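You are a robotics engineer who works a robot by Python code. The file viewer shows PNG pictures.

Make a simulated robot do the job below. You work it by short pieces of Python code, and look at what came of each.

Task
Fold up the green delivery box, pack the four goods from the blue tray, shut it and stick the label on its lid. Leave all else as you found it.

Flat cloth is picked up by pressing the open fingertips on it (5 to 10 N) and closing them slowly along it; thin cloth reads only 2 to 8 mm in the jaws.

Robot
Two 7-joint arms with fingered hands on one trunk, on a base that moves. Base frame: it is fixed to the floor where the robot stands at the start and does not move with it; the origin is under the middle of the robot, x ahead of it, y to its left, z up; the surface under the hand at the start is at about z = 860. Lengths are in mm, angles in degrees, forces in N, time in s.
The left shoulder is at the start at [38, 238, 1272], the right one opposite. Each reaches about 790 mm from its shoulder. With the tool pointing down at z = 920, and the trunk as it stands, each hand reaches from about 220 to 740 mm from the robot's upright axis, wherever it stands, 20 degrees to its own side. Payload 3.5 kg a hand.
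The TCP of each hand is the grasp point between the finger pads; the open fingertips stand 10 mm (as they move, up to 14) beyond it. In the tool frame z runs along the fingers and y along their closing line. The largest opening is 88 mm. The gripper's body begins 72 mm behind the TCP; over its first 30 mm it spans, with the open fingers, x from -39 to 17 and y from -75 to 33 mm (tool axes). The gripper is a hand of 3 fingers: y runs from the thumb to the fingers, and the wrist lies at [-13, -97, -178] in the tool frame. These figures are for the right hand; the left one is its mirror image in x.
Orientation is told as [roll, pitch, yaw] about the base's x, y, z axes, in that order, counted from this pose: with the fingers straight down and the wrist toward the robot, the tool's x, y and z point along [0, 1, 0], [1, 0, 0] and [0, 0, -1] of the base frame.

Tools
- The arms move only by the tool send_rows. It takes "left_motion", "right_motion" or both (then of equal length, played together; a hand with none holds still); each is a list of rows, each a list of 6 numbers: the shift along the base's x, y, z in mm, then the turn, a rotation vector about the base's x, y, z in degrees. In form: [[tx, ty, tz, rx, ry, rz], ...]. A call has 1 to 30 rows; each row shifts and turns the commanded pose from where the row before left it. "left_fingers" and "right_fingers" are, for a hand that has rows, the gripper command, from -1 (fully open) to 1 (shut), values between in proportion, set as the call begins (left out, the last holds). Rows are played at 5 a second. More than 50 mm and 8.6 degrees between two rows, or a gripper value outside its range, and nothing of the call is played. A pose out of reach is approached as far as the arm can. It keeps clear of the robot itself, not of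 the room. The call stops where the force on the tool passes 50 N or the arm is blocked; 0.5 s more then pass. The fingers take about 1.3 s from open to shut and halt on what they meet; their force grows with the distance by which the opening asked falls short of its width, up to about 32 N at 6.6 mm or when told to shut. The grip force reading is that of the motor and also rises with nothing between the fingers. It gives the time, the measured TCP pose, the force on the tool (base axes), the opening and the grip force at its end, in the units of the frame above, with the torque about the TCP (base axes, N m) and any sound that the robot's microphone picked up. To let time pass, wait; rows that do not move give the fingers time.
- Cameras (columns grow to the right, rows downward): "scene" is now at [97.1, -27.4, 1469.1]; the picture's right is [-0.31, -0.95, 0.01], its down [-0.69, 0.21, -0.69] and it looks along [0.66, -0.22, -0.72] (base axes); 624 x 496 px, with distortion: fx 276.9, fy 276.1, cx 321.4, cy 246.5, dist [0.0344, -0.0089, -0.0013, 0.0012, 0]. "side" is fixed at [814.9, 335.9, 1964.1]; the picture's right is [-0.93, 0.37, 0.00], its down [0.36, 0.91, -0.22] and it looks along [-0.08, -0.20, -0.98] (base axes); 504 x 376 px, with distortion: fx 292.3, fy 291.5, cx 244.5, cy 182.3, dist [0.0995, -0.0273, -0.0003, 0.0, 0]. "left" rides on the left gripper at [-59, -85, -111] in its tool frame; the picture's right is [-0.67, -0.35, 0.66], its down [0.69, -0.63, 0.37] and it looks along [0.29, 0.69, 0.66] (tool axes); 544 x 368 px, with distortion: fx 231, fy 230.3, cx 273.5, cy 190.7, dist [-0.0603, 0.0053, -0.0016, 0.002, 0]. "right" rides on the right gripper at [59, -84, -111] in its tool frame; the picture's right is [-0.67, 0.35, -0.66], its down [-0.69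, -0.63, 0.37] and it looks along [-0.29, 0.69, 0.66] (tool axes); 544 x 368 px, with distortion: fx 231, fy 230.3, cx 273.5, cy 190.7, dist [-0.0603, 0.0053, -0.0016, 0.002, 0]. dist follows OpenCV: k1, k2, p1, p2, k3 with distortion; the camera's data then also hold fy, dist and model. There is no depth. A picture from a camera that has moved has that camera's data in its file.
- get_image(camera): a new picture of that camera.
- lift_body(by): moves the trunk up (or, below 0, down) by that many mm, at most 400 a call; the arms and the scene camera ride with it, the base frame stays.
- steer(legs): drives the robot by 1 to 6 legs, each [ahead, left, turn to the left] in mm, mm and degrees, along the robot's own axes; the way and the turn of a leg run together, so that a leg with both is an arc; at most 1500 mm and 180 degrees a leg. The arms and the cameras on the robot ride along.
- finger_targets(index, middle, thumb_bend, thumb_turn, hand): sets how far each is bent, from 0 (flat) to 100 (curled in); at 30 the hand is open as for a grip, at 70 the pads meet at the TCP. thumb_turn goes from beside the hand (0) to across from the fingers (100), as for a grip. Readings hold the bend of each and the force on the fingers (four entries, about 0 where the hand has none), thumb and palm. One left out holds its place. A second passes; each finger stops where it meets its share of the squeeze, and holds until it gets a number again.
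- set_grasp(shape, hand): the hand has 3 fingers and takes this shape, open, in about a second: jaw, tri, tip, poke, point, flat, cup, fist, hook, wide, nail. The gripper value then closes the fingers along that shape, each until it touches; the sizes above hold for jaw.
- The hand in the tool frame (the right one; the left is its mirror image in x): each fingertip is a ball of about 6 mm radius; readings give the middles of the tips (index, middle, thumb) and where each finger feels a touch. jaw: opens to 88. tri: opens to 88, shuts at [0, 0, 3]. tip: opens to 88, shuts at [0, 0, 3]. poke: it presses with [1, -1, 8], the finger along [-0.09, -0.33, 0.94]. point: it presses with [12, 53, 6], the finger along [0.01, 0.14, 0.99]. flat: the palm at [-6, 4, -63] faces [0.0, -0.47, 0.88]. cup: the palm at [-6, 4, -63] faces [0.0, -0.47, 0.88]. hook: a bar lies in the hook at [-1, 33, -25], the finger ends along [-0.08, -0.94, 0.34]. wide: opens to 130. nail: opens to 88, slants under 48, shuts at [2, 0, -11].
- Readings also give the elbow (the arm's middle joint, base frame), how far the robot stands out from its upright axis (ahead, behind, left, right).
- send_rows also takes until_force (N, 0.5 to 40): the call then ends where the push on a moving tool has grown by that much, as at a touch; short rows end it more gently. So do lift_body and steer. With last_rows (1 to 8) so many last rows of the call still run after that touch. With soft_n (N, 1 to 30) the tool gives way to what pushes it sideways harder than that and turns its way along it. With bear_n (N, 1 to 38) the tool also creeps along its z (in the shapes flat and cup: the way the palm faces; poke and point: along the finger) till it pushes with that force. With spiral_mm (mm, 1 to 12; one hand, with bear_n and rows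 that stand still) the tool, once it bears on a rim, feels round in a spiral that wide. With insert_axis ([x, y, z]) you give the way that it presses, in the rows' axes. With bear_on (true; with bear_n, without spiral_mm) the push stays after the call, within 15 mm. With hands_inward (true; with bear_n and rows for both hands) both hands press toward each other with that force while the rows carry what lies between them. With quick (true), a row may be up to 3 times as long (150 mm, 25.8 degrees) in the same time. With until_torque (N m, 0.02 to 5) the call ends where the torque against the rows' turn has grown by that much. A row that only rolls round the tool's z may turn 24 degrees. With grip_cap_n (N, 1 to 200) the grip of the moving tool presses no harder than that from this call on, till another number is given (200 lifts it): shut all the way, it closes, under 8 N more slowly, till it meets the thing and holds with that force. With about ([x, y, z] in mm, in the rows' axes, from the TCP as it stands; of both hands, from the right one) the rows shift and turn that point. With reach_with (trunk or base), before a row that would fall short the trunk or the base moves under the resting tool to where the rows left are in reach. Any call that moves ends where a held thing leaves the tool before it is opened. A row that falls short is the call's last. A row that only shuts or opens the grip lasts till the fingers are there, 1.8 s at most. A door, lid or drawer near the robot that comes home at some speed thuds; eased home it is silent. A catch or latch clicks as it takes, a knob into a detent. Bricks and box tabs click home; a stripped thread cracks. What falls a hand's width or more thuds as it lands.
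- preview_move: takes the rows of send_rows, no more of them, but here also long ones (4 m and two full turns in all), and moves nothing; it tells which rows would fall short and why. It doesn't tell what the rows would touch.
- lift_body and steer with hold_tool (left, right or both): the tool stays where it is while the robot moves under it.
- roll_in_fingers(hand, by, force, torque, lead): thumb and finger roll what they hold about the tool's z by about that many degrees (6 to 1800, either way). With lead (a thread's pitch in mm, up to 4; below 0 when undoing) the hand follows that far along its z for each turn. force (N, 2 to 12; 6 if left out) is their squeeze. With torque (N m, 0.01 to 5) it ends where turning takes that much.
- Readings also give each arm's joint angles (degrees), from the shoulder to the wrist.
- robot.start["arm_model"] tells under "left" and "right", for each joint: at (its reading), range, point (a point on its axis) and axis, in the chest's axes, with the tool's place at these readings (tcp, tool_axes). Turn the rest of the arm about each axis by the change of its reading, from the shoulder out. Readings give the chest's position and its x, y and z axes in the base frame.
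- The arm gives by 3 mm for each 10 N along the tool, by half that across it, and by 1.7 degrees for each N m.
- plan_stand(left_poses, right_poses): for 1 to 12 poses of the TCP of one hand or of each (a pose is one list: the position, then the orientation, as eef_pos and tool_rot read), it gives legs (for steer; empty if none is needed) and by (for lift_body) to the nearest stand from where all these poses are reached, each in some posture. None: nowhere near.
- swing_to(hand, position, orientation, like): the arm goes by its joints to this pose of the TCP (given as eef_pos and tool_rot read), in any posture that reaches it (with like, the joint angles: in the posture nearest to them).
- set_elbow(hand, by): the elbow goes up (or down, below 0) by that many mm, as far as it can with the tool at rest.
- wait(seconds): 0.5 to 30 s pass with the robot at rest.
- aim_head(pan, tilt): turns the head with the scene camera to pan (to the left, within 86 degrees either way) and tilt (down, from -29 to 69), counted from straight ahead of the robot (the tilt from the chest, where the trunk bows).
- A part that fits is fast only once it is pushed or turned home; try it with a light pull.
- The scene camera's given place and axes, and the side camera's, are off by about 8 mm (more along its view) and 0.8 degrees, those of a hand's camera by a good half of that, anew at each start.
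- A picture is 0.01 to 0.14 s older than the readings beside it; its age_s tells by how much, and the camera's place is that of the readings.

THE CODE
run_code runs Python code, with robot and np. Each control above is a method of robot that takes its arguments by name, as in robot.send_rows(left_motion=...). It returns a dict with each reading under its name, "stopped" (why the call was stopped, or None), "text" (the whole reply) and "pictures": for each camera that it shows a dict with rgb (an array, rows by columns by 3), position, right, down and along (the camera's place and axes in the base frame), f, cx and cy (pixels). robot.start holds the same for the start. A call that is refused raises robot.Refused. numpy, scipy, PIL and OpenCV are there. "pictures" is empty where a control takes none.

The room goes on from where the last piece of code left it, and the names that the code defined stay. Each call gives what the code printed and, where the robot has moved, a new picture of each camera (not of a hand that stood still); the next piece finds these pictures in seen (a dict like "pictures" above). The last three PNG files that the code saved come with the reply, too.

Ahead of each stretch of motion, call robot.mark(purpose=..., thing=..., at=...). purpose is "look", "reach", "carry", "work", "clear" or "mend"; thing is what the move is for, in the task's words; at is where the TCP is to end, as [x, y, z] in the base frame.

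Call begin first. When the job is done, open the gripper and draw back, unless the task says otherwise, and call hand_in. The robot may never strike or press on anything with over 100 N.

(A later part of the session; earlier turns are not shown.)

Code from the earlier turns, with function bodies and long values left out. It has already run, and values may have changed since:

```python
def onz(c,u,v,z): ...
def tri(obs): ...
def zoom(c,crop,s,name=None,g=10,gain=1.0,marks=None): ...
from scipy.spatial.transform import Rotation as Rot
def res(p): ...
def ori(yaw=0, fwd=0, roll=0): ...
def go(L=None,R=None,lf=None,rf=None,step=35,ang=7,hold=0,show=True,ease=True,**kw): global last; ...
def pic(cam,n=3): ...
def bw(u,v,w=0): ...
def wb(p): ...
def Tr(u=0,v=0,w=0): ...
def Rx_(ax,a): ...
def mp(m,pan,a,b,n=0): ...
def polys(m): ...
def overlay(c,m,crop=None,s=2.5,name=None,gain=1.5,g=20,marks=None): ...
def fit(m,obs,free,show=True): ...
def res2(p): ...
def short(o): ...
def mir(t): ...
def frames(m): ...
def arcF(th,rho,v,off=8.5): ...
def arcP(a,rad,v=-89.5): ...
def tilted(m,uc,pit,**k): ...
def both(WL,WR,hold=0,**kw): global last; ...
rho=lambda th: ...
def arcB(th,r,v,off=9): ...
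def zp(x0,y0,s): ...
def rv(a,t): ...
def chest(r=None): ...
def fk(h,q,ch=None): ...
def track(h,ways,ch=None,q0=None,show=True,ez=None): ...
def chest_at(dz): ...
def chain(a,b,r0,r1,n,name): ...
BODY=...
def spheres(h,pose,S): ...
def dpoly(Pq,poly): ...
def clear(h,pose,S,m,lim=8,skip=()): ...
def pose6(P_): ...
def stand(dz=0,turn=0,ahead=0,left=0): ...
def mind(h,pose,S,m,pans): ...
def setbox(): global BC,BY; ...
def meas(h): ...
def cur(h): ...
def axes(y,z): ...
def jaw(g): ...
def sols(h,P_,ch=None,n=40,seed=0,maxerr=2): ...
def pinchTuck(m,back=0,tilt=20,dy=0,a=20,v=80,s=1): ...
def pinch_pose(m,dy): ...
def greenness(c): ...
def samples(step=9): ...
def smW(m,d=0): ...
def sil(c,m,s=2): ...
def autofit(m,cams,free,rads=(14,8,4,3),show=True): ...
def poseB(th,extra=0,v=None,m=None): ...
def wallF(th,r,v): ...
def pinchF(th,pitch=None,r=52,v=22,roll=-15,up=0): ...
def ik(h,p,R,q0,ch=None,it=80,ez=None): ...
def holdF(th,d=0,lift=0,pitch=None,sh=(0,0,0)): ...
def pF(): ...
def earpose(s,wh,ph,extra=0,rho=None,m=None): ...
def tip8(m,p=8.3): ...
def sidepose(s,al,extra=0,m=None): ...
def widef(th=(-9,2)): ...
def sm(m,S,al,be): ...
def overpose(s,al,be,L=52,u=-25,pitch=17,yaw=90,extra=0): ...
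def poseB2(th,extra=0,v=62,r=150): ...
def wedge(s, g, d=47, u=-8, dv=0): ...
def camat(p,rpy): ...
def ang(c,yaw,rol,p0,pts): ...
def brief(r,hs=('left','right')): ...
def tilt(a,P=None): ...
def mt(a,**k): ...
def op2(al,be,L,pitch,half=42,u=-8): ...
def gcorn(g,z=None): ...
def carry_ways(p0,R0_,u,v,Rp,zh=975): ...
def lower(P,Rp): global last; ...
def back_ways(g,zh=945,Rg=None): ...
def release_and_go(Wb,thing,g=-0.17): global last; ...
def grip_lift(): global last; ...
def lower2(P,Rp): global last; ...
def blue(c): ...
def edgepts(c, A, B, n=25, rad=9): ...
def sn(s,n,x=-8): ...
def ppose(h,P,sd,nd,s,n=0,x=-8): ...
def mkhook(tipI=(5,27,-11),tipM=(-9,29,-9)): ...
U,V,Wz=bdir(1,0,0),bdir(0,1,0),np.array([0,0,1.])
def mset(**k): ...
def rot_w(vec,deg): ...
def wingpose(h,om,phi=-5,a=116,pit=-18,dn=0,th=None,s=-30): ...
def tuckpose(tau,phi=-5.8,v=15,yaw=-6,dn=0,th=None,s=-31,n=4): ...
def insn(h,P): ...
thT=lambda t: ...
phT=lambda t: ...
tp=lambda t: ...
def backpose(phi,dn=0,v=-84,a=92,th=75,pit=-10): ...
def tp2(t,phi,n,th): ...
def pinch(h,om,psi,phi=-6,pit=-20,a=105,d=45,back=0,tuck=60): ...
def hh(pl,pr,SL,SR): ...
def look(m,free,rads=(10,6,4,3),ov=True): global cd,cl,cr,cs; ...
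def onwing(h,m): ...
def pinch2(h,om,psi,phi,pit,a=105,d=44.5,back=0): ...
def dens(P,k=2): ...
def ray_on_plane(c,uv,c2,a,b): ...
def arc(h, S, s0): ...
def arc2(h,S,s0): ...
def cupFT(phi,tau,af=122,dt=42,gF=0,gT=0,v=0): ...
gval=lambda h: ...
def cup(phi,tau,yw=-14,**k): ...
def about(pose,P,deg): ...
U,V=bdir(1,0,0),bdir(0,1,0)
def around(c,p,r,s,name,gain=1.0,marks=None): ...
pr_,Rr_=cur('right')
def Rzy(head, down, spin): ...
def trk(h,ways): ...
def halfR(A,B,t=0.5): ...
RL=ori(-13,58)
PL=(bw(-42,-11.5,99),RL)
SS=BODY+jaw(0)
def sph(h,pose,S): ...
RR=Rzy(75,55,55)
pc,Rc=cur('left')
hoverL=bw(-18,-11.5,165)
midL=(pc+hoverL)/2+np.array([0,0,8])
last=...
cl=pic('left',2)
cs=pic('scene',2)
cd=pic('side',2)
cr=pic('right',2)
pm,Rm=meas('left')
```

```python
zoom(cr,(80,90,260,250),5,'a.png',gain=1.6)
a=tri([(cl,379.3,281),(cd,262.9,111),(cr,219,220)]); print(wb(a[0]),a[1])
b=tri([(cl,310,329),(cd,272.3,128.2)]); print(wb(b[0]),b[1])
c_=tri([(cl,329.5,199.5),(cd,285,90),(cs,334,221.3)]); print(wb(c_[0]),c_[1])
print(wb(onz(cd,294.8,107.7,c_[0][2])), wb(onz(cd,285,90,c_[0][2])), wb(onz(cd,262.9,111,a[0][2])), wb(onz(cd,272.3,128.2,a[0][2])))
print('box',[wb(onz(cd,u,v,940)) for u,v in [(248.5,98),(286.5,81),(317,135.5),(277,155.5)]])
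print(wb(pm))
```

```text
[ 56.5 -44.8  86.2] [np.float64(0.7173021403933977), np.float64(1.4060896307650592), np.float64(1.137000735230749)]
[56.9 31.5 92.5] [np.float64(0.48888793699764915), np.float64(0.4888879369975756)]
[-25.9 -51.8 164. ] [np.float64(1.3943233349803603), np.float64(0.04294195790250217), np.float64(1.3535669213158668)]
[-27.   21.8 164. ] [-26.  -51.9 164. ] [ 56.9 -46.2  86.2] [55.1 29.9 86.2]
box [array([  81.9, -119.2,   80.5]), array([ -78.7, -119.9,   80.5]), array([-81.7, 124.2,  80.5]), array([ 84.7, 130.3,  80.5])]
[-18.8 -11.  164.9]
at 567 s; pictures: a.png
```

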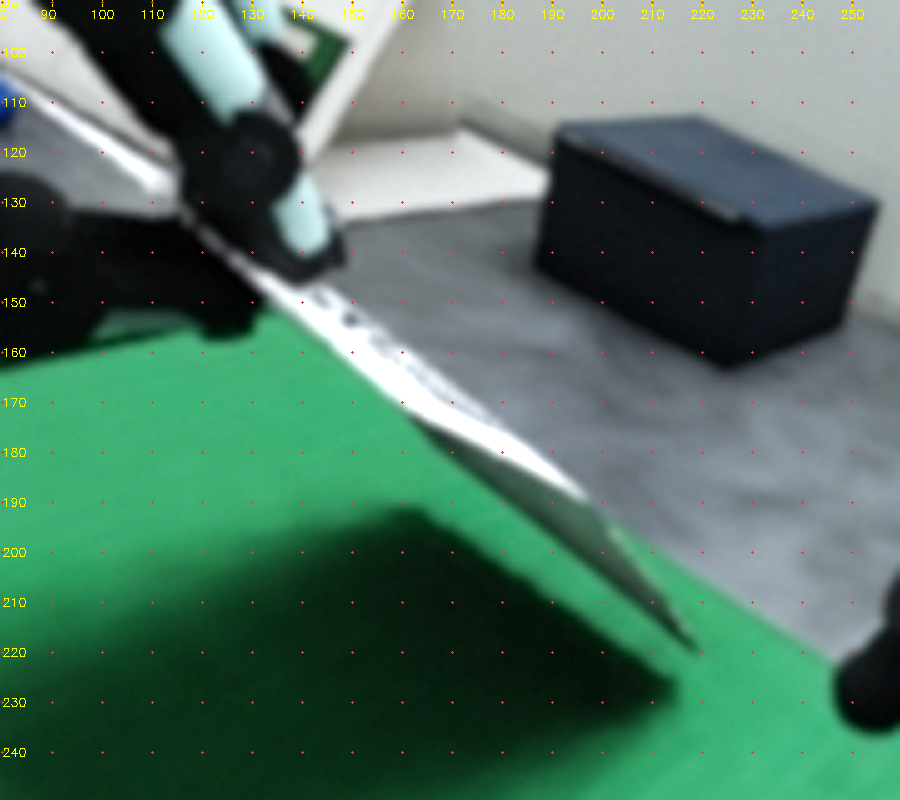

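```python
ways=[(bw(-18,-14.5,157),RL)]
for ang_,v_ in [(36,-13),(26,-11.5),(16,-9.5),(7.3,-8.5)]:
    ways.append((bw(58-106.3*np.cos(np.radians(ang_)),v_,80+106.3*np.sin(np.radians(ang_))),RL))
print([wb(w[0]) for w in ways])
robot.mark(purpose='carry',thing='label',at=[float(x) for x in ways[-1][0]])
last=go(L=ways,R=[(bw(20,-62,118),RR)],step=8)
brief(last)
cl=pic('left',2); cs=pic('scene',2); cd=pic('side',2); cr=pic('right',2)
around(cr,bw(0,-14,85),130,4,'a.png',gain=1.5)
around(cs,bw(0,-14,90),80,6,'b.png')
around(cd,bw(0,-14,90),50,9,'c.png')
```

```text
[array([-18. , -14.5, 157. ]), array([-28. , -13. , 142.5]), array([-37.5, -11.5, 126.6]), array([-44.2,  -9.5, 109.3]), array([-47.4,  -8.5,  93.5])]
t 570.5 stopped: None
left pos [462.8, -59.9, 952.8] rot [0.0, -58.1, -13.2] F [0.0, 1.5, 1.7] T [-0.01, -0.01, 0.01] w 0.9 gf 11.8 jaw
   bend [71.0, 71.0, 69.0, 100.0] ff [6.7, 3.4, 0.1, 0.1, 9.5, 0.0] tips [[-5.2, 2.2, 1.4], [8.8, 2.1, 1.7], [-0.4, -5.6, 2.0]] 
   tipsW [[463.9, -65.5, 953.9], [467.3, -51.9, 953.7], [461.5, -60.0, 947.0]] elbow [260.2, 285.7, 943.7] q [31.0, 21.3, -70.9, 114.5, -34.3, -92.9, 109.0]
right pos [536.2, -111.1, 977.8] rot [29.7, -19.4, 14.8] F [0.4, 0.1, 0.0] T [0.0, 0.02, -0.03] w 0.0 gf 16.1 jaw
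   bend [73.0, 75.0, 71.0, 100.0] ff [0.0, 0.0, 0.0, 0.0, 0.1, 0.0] tips [[3.4, -4.5, 0.6], [-8.0, -6.9, -2.0], [-1.8, 7.9, -1.5]] 
   tipsW [[530.9, -109.1, 977.4], [532.7, -120.3, 973.4], [543.9, -111.5, 980.8]] elbow [313.4, -395.0, 1303.0] q [107.1, 51.9, -129.0, 111.0, 132.3, 32.9, -7.8]
  > left_touch: [[-7.1, 0.4, 1.8], [8.4, -1.7, 2.0], [-0.5, -0.4, 1.1]]
t 570.5 stopped: None
left pos [462.8, -59.9, 952.8] rot [0.0, -58.1, -13.2] F [0.0, 1.5, 1.7] T [-0.01, -0.01, 0.01] w 0.9 gf 11.8 jaw
   bend [71.0, 71.0, 69.0, 100.0] ff [6.7, 3.4, 0.1, 0.1, 9.5, 0.0] tips [[-5.2, 2.2, 1.4], [8.8, 2.1, 1.7], [-0.4, -5.6, 2.0]] 
   tipsW [[463.9, -65.5, 953.9], [467.3, -51.9, 953.7], [461.5, -60.0, 947.0]] elbow [260.2, 285.7, 943.7] q [31.0, 21.3, -70.9, 114.5, -34.3, -92.9, 109.0]
right pos [536.2, -111.1, 977.8] rot [29.7, -19.4, 14.8] F [0.4, 0.1, 0.0] T [0.0, 0.02, -0.03] w 0.0 gf 16.1 jaw
   bend [73.0, 75.0, 71.0, 100.0] ff [0.0, 0.0, 0.0, 0.0, 0.1, 0.0] tips [[3.4, -4.5, 0.6], [-8.0, -6.9, -2.0], [-1.8, 7.9, -1.5]] 
   tipsW [[530.9, -109.1, 977.4], [532.7, -120.3, 973.4], [543.9, -111.5, 980.8]] elbow [313.4, -395.0, 1303.0] q [107.1, 51.9, -129.0, 111.0, 132.3, 32.9, -7.8]
  > left_touch: [[-7.1, 0.4, 1.8], [8.4, -1.7, 2.0], [-0.5, -0.4, 1.1]]
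at 571 s; pictures: scene, right, left, side, a.png, b.png, c.png
```

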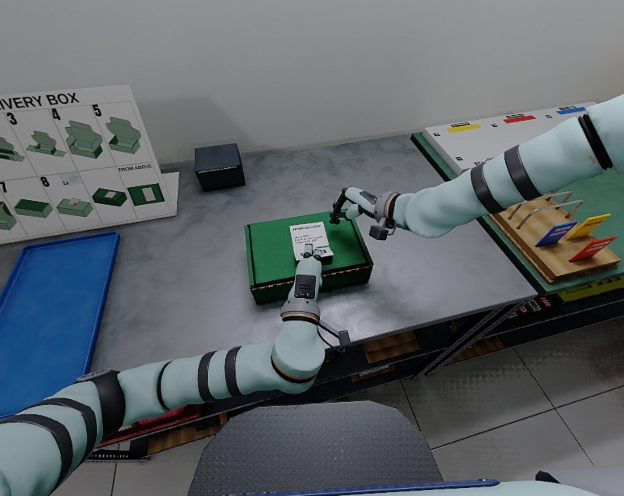

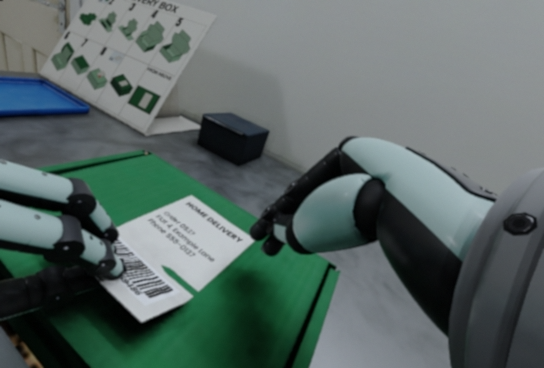

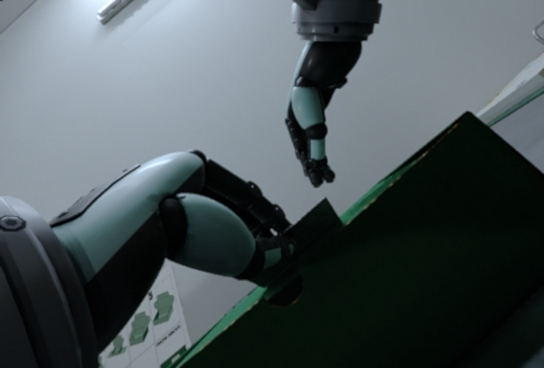

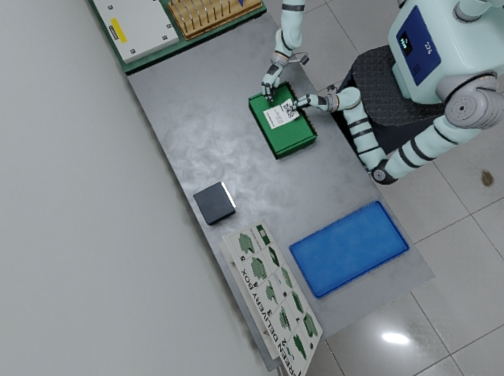

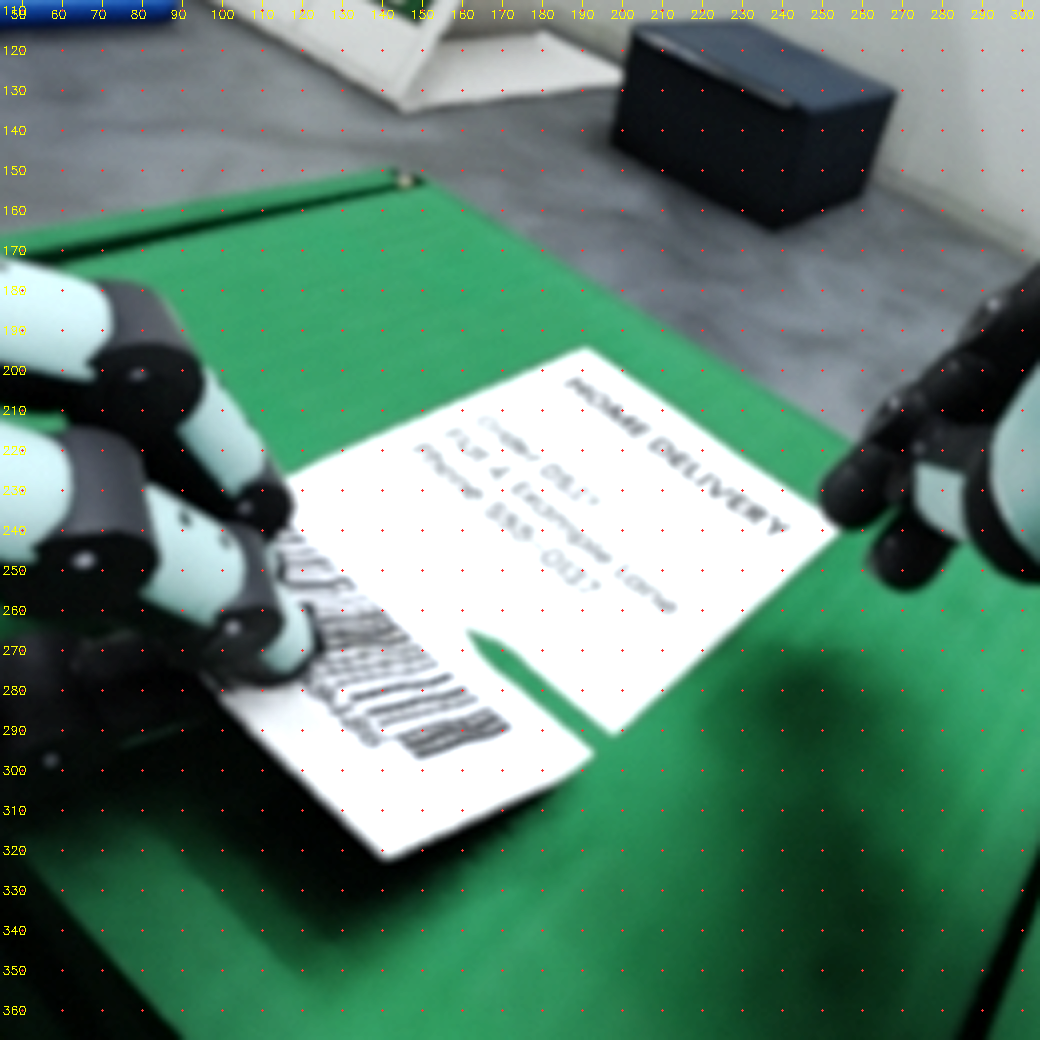

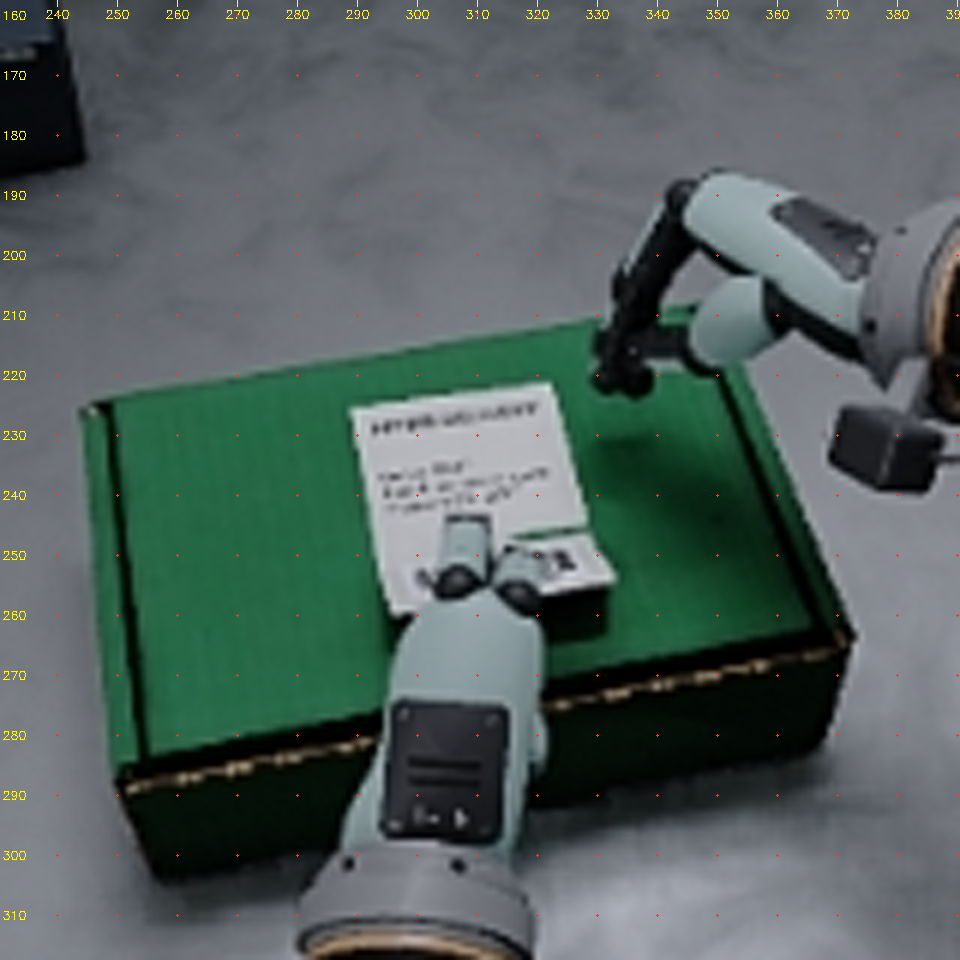

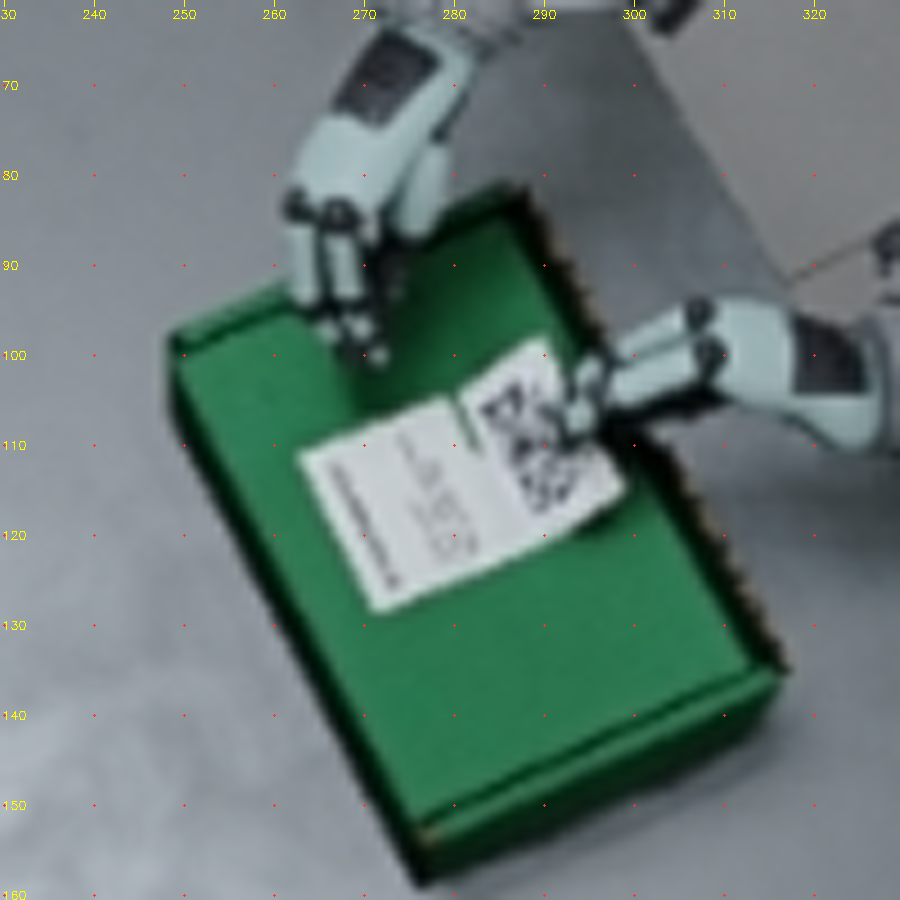

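```python
print([wb(onz(cd,u,v,938)) for u,v in [(262.5,111),(271.2,128.8),(279.3,104.5)]],[wb(onz(cr,u,v,938)) for u,v in [(191,194.3),(254.5,241),(197.5,291.5)]])
t1=bw(23,-2,95)
robot.mark(purpose='reach',thing='label',at=[float(x) for x in t1])
last=go(R=[(bw(23,-18,108),RR),(t1,RR)],step=12,show=False)
robot.mark(purpose='work',thing='label',at=[float(x) for x in bw(23,-2,86)])
last=robot.send_rows(right_motion=[[0,0,-2,0,0,0]]*7,until_force=6)
brief(last); print(wb(last['right_eef_pos']))
```

```text
[array([ 56.2, -50. ,  78.5]), array([57.8, 27.7, 78.5]), array([-12.3, -46.5,  78.5])] [array([59.8, 28.7, 78.5]), array([ 54.3, -50.8,  78.5]), array([-14.1, -49.7,  78.5])]
t 573.9 stopped: stopped in row 6 (right hand): the force on the tool changed by as much as was asked; the commanded pose now lies on the row's line, as far along as the tool got
left pos [462.7, -60.4, 952.4] rot [-0.1, -58.1, -13.1] F [-0.2, 1.7, -0.4] T [-0.03, -0.02, 0.0] w 1.4 gf 12.3 jaw
   bend [71.0, 72.0, 69.0, 100.0] ff [6.5, 2.7, 0.1, 0.0, 9.2, 0.0] tips [[-5.2, 2.2, 1.4], [8.8, 2.1, 1.7], [-1.2, -4.8, 1.5]] 
   tipsW [[463.8, -66.0, 953.5], [467.2, -52.4, 953.3], [461.2, -61.3, 947.5]] elbow [261.3, 282.6, 943.1] q [31.0, 21.2, -70.9, 114.4, -34.4, -92.9, 109.0]
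right pos [533.8, -48.8, 949.8] rot [29.8, -19.4, 15.3] F [-0.1, -0.8, 1.3] T [0.01, 0.01, 0.0] w 0.0 gf 16.5 jaw
   bend [73.0, 75.0, 71.0, 100.0] ff [0.0, 0.0, 0.1, 0.0, 0.0, 0.0] tips [[3.4, -4.5, 0.6], [-8.0, -6.9, -2.0], [-1.8, 7.9, -1.5]] 
   tipsW [[528.5, -46.9, 949.4], [530.3, -58.0, 945.4], [541.5, -49.1, 952.8]] elbow [345.2, -339.8, 1285.8] q [106.1, 39.1, -128.9, 107.4, 138.9, 41.1, -12.8]
  > left_touch: [[-6.0, 0.0, 1.8], [8.0, -2.2, 1.6], [-0.5, -0.9, 2.4]]
[22.1 -0.5 90.3]
at 574 s; pictures: scene, right, side
```

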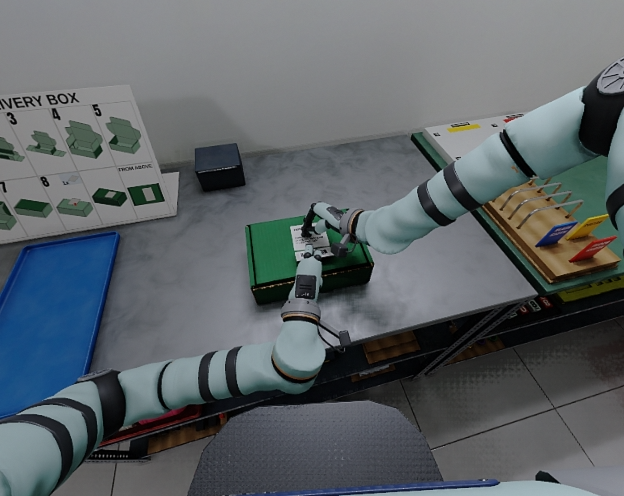

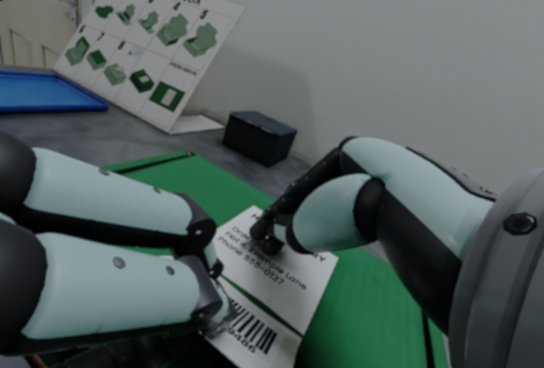

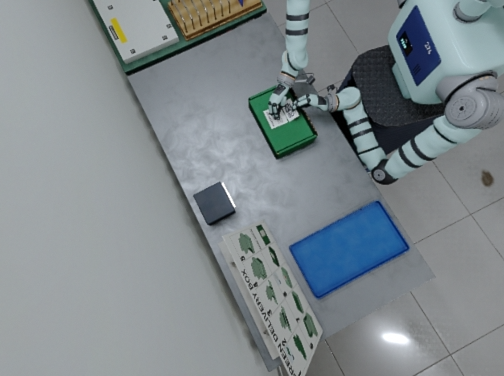

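```python
robot.mark(purpose='work',thing='label',at=[float(x) for x in bw(53,-1,88)])
rows=[[0]*6]*3+[[float(x) for x in U*3.1]+[0,0,0]]*10+[[0]*6]*2
last=robot.send_rows(right_motion=rows,bear_n=6,insert_axis=[0,0,-1],bear_on=True)
brief(last); print(wb(last['right_eef_pos']))
cs=pic('scene',2); cd=pic('side',2); cr=pic('right',2)
around(cr,bw(0,-14,85),130,4,'a.png',gain=1.2)
around(cs,bw(0,-14,90),80,6,'b.png')
```

```text
t 577.1 stopped: None
left pos [462.6, -60.4, 952.4] rot [0.0, -58.1, -13.2] F [1.2, 1.8, -0.7] T [0.0, 0.0, 0.01] w 1.4 gf 12.5 jaw
   bend [71.0, 72.0, 69.0, 100.0] ff [6.5, 2.5, 0.1, 0.1, 9.0, 0.0] tips [[-5.2, 2.2, 1.4], [8.8, 2.1, 1.7], [-1.2, -4.8, 1.5]] 
   tipsW [[463.7, -66.0, 953.5], [467.1, -52.4, 953.3], [461.1, -61.3, 947.5]] elbow [261.3, 282.6, 943.1] q [31.1, 21.2, -70.9, 114.2, -34.3, -92.8, 109.1]
right pos [563.9, -45.8, 948.5] rot [29.8, -19.4, 15.2] F [-2.6, 0.3, 6.3] T [-0.04, 0.1, -0.02] w 0.0 gf 16.0 jaw
   bend [73.0, 76.0, 71.0, 100.0] ff [0.1, 0.1, 0.0, 0.1, 0.0, 0.0] tips [[3.4, -4.5, 0.6], [-8.5, -8.3, -3.2], [-3.4, 8.4, -3.0]] 
   tipsW [[558.6, -43.9, 948.1], [559.2, -56.4, 944.4], [572.4, -48.1, 952.2]] elbow [348.3, -338.4, 1274.8] q [104.3, 37.9, -126.6, 99.8, 138.3, 34.4, -8.3]
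  > left_mean force: [1.46, 1.61, -0.63]
  > left_touch: [[-6.1, 0.3, 2.1], [7.6, -1.4, 1.8], [0.5, -1.4, 2.0]]
  > right_mean force: [-2.74, -0.21, 6.39]
  > right_still pressing with: 6
[52.3  0.9 89. ]
at 577 s; pictures: scene, right, side, a.png, b.png
```

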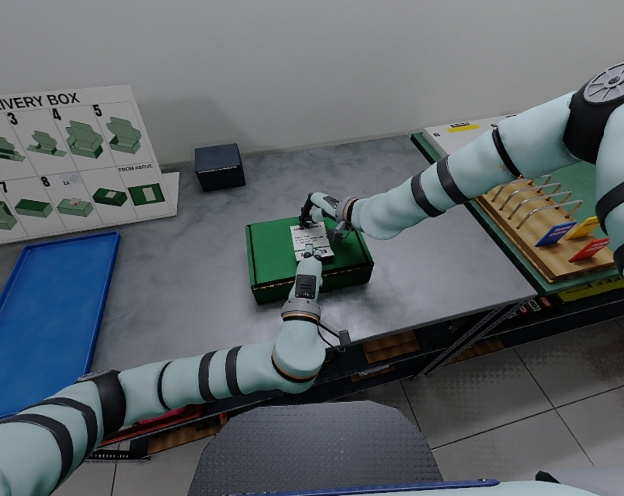

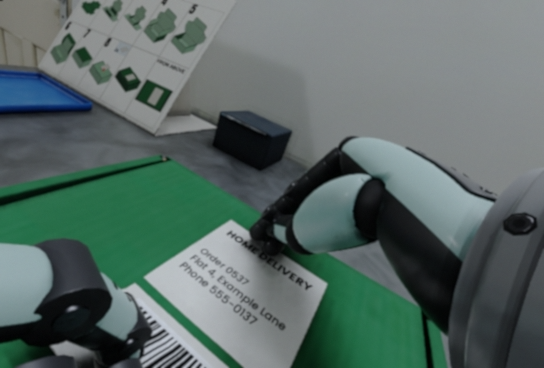

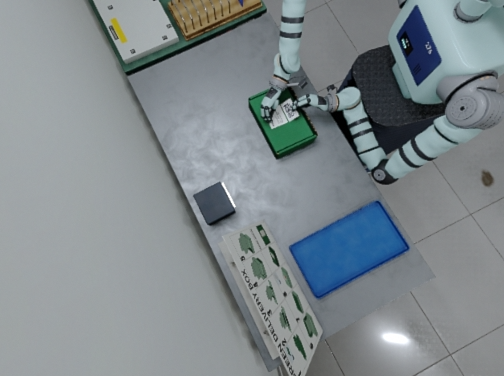

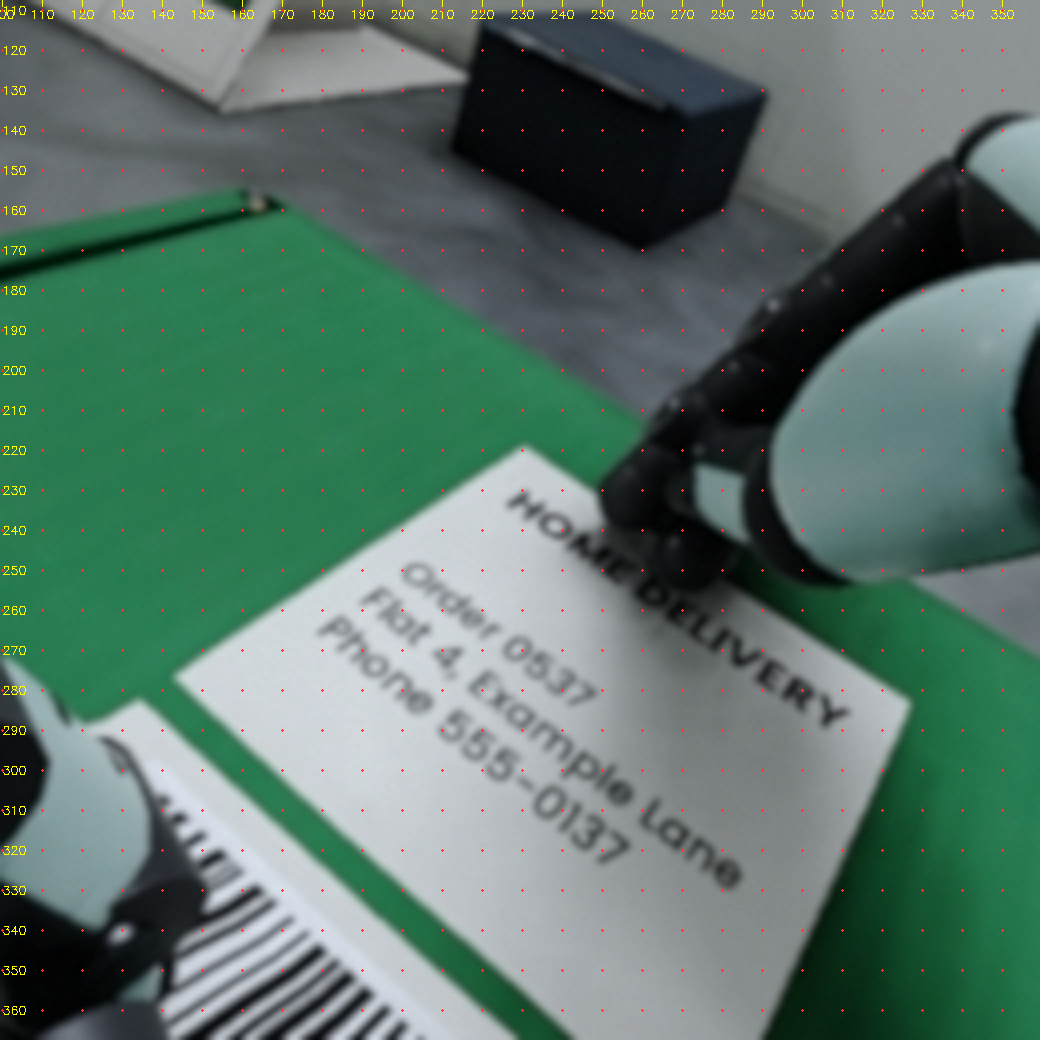

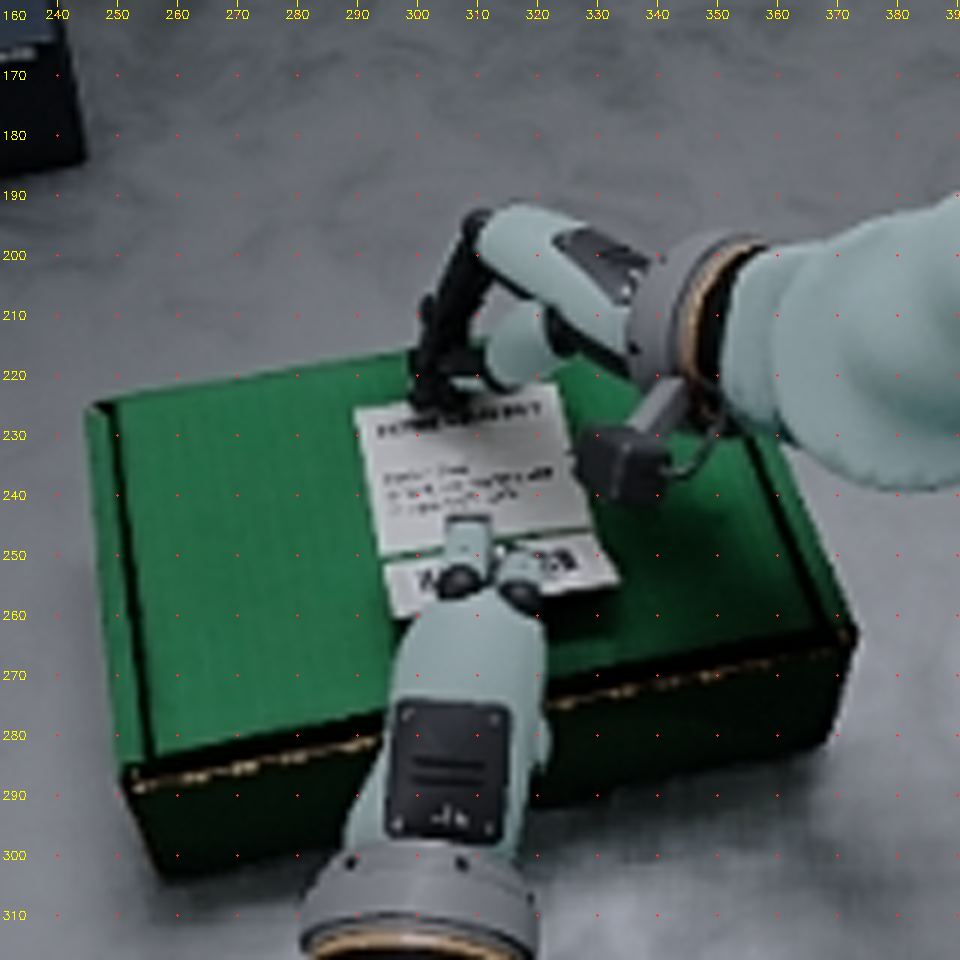

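```python
pc,Rc=cur('left')
robot.mark(purpose='clear',thing='label',at=[float(x) for x in pc-U*20+Wz*5])
d=-U*4+Wz*1
last=robot.send_rows(left_motion=[[0]*6]+[[float(x) for x in d]+[0,0,0]]*5,left_fingers=0.75)
brief(last); print(wb(last['left_eef_pos']))
cs=pic('scene',2); cd=pic('side',2); cr=pic('right',2); cl=pic('left',2)
around(cl,bw(-50,-14,85),100,4,'a.png',gain=2)
around(cs,bw(0,-14,90),80,6,'b.png')
around(cd,bw(0,-14,90),50,9,'c.png')
```

```text
t 579.6 stopped: None
left pos [447.8, -63.2, 958.3] rot [0.1, -58.1, -13.2] F [2.7, 0.7, -0.3] T [-0.02, -0.02, -0.03] w 9.8 gf 0.1 jaw
   bend [70.0, 70.0, 65.0, 100.0] ff [0.0, 0.1, 0.1, 0.0, 0.3, 0.1] tips [[-4.3, 8.0, 2.4], [9.2, 7.4, 2.0], [-0.2, -9.2, 0.8]] 
   tipsW [[452.9, -68.8, 963.8], [455.3, -55.5, 963.5], [443.7, -62.4, 950.1]] elbow [250.0, 281.2, 939.1] q [29.3, 20.3, -71.9, 116.7, -35.5, -94.6, 107.4]
right pos [564.3, -48.0, 948.4] rot [29.9, -19.4, 15.1] F [0.6, -0.6, 6.1] T [-0.06, 0.03, -0.02] w 0.0 gf 16.4 jaw
   bend [73.0, 75.0, 71.0, 100.0] ff [0.1, 0.0, 0.0, 0.0, 0.0, 0.0] tips [[3.4, -4.5, 0.6], [-8.6, -7.1, -2.7], [-3.4, 8.4, -3.0]] 
   tipsW [[559.0, -46.1, 948.0], [560.8, -58.1, 944.2], [572.8, -50.3, 952.0]] elbow [346.8, -338.9, 1273.8] q [104.4, 38.0, -126.6, 99.9, 138.5, 34.5, -8.3]
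  > left_touch: [-, -, [0.2, -2.3, 0.1]]
  > right_still pressing with: 6
[-64.5 -10.2  98.8]
at 580 s; pictures: scene, left, side, a.png, b.png, c.png
```

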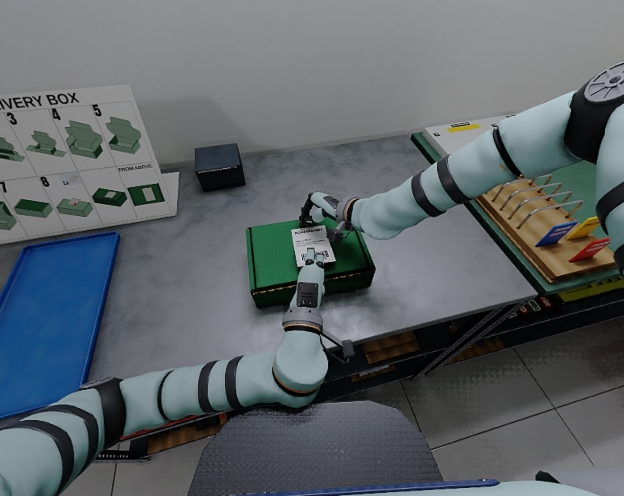

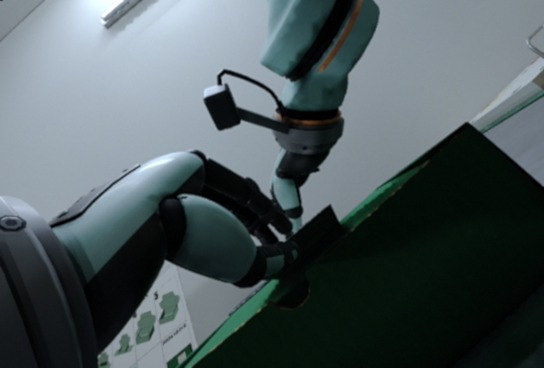

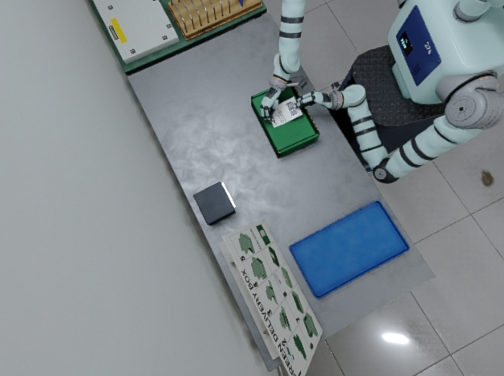

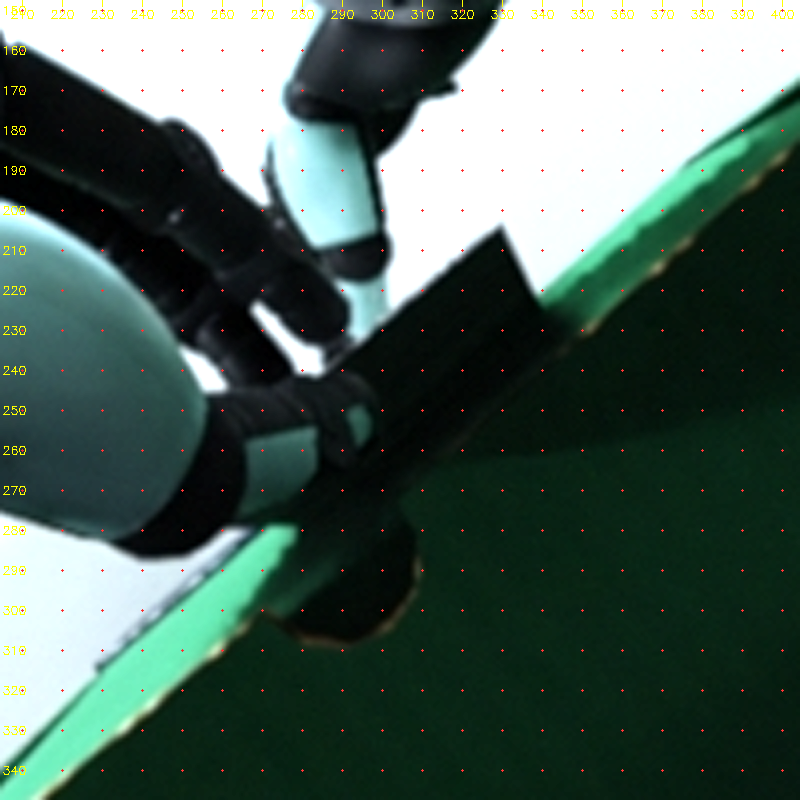

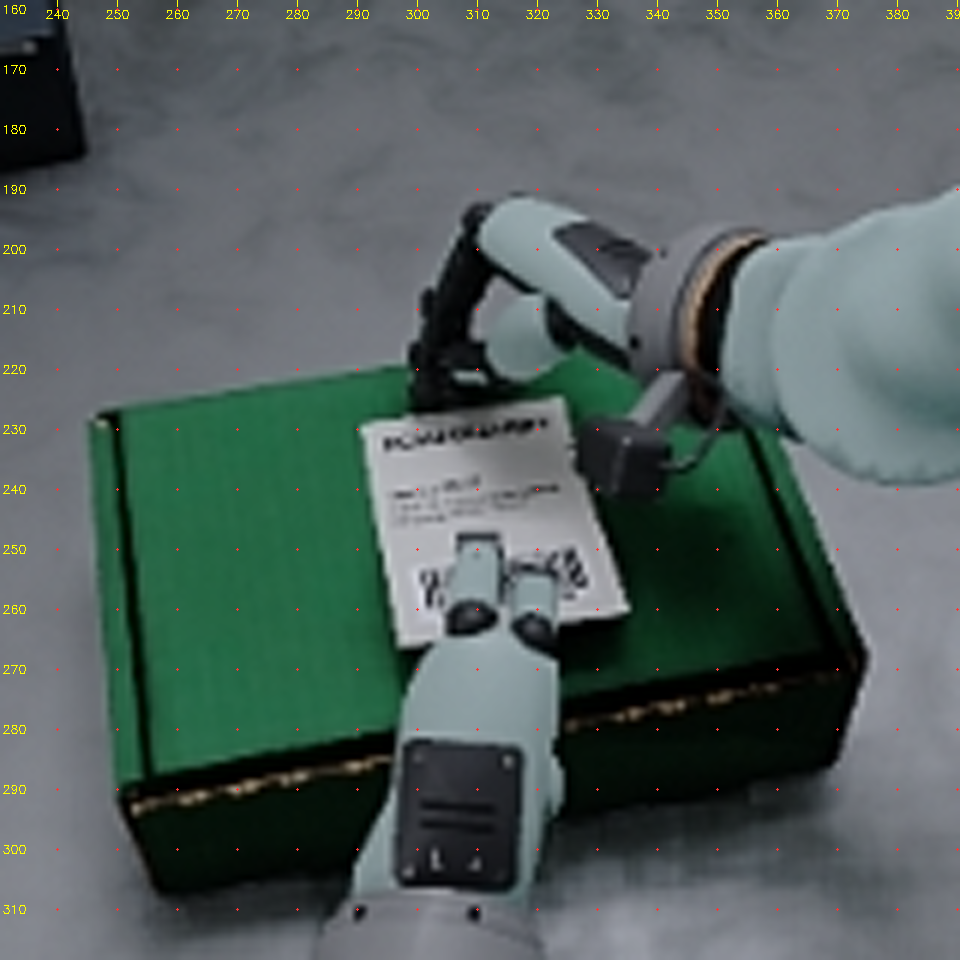

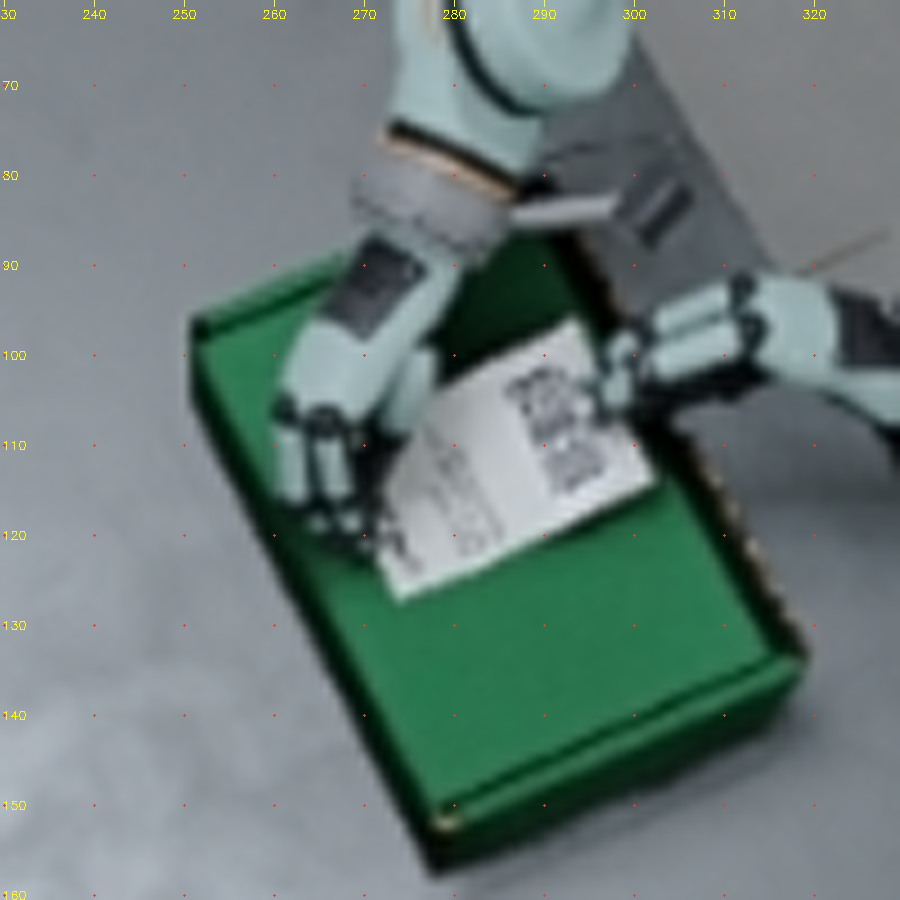

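```python
last=robot.wait(seconds=0.5); brief(last)
cs=pic('scene',2); cd=pic('side',2); cr=pic('right',2); cl=pic('left',2)
print('box',[wb(onz(cd,u,v,940)) for u,v in [(251,95.7),(319.3,133.5),(279,153.5)]])
print('label',[wb(onz(cd,u,v,z)) for u,v,z in [(274,127.5,938),(293.5,95.8,956),(302.7,114,956)]])
around(cr,bw(-20,-14,85),150,3,'a.png',gain=1.2)
```

```text
t 580.1 stopped: None
left pos [445.5, -62.3, 957.3] rot [0.1, -58.1, -13.2] F [0.1, 0.3, 0.6] T [0.0, 0.02, -0.02] w 9.8 gf 0.0 jaw
   bend [66.0, 67.0, 65.0, 100.0] ff [0.0, 0.1, 0.0, 0.1, 0.0, 0.1] tips [[-5.2, 10.4, 3.4], [8.8, 10.1, 3.1], [-1.0, -11.3, 2.5]] 
   tipsW [[452.5, -69.3, 964.3], [455.3, -55.5, 964.2], [441.5, -62.4, 946.4]] elbow [250.0, 281.2, 939.1] q [29.1, 20.2, -72.0, 116.8, -35.5, -94.7, 107.3]
right pos [564.3, -47.9, 948.4] rot [29.9, -19.4, 15.1] F [-2.1, -1.5, 5.8] T [-0.06, -0.01, -0.03] w 0.0 gf 15.4 jaw
   bend [73.0, 75.0, 71.0, 100.0] ff [0.0, 0.0, 0.0, 0.0, 0.0, 0.0] tips [[3.4, -4.5, 0.6], [-8.6, -7.1, -2.7], [-3.4, 8.4, -3.0]] 
   tipsW [[559.0, -46.0, 948.0], [560.8, -58.0, 944.2], [572.8, -50.2, 952.0]] elbow [350.3, -337.1, 1273.7] q [104.3, 37.9, -126.6, 99.6, 138.5, 34.3, -8.2]
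  > left_mean force: [0.15, -0.27, -0.32]
  > right_mean force: [-0.1, 0.15, 5.37]
  > right_still pressing with: 6
box [array([  69.3, -123.7,   80.5]), array([-92.8, 120.9,  80.5]), array([ 74.7, 126.5,  80.5])]
label [array([46.1, 27.5, 78.5]), array([-69.2, -47.5,  96.5]), array([-67.1,  31.6,  96.5])]
at 580 s; pictures: scene, side, a.png
```

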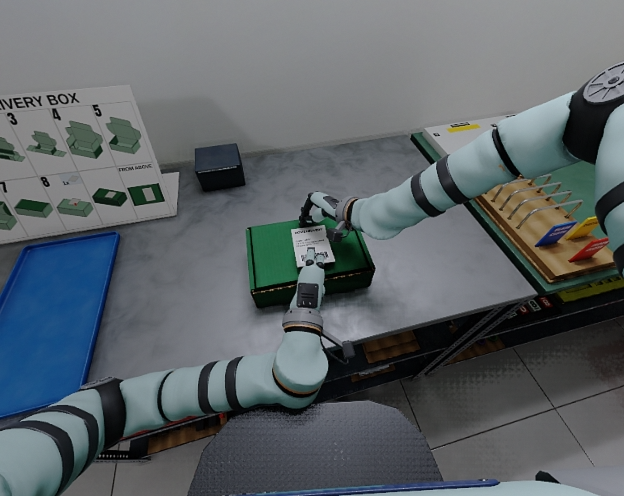

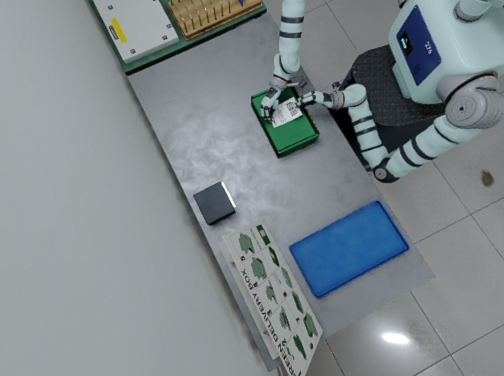

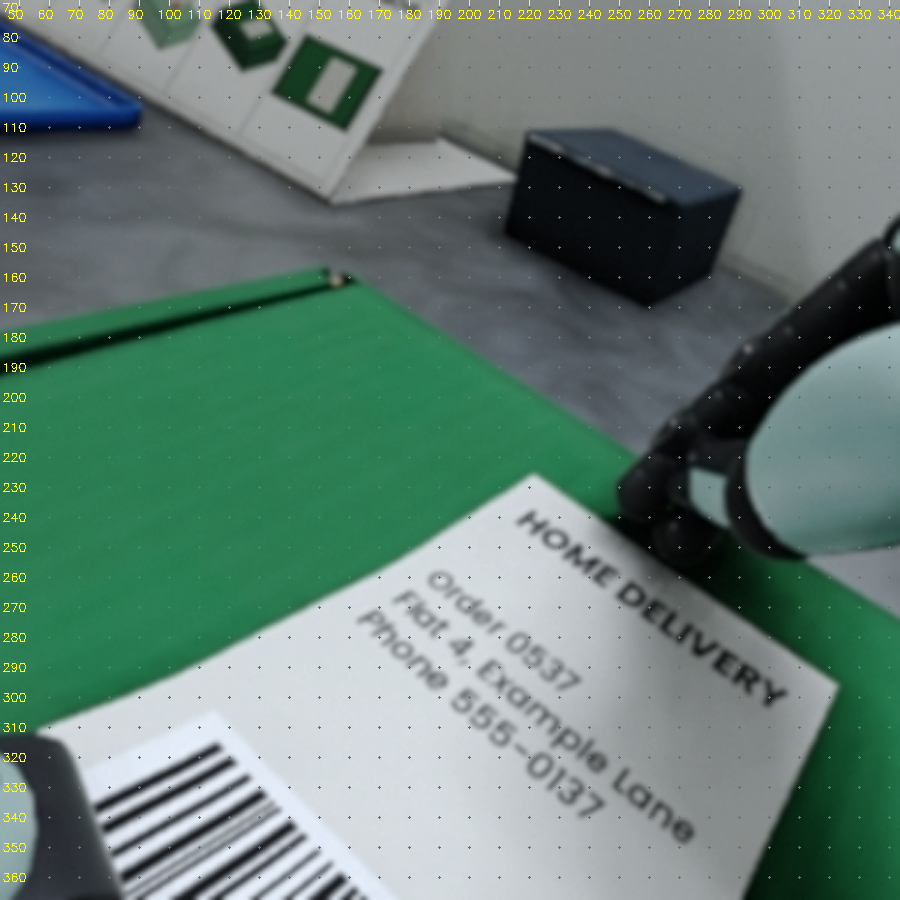

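```python
pc,Rc=cur('left')
robot.mark(purpose='clear',thing='label',at=[float(x) for x in pc-U*16+Wz*1])
d=-U*3.2+Wz*0.2
last=robot.send_rows(left_motion=[[float(x) for x in d]+[0,0,0]]*5,until_force=3.5)
brief(last); print(wb(last['left_eef_pos']))
cs=pic('scene',2); cd=pic('side',2); cr=pic('right',2); cl=pic('left',2)
around(cl,bw(-60,-14,85),100,4,'a.png',gain=2)
around(cs,bw(0,-14,90),80,6,'b.png')
around(cd,bw(0,-14,90),50,9,'c.png')
```

```text
t 581.6 stopped: None
left pos [428.5, -63.6, 958.7] rot [0.0, -58.1, -13.2] F [-0.1, -0.4, 0.1] T [0.0, -0.01, 0.0] w 11.3 gf 0.1 jaw
   bend [65.0, 66.0, 65.0, 100.0] ff [0.0, 0.0, 0.0, 0.0, 0.0, 0.1] tips [[-5.1, 11.9, 3.9], [8.9, 11.5, 2.8], [0.3, -12.4, 1.2]] 
   tipsW [[436.7, -70.8, 966.7], [438.8, -56.9, 967.0], [423.2, -62.0, 947.5]] elbow [240.8, 280.4, 930.3] q [27.4, 19.5, -73.3, 118.2, -37.0, -95.9, 106.6]
right pos [564.4, -47.9, 948.4] rot [29.9, -19.4, 15.1] F [-0.1, -0.3, 6.3] T [-0.06, 0.02, 0.01] w 0.0 gf 16.4 jaw
   bend [73.0, 75.0, 71.0, 100.0] ff [0.0, 0.0, 0.1, 0.0, 0.0, 0.0] tips [[3.4, -4.5, 0.6], [-8.6, -7.1, -2.7], [-3.4, 8.4, -3.0]] 
   tipsW [[559.1, -46.0, 948.0], [560.9, -58.0, 944.2], [572.9, -50.2, 952.0]] elbow [350.3, -337.1, 1273.7] q [104.3, 37.9, -126.6, 99.6, 138.5, 34.3, -8.2]
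  > right_still pressing with: 6
[-83.8  -9.6  99.2]
at 582 s; pictures: scene, left, side, a.png, b.png, c.png
```

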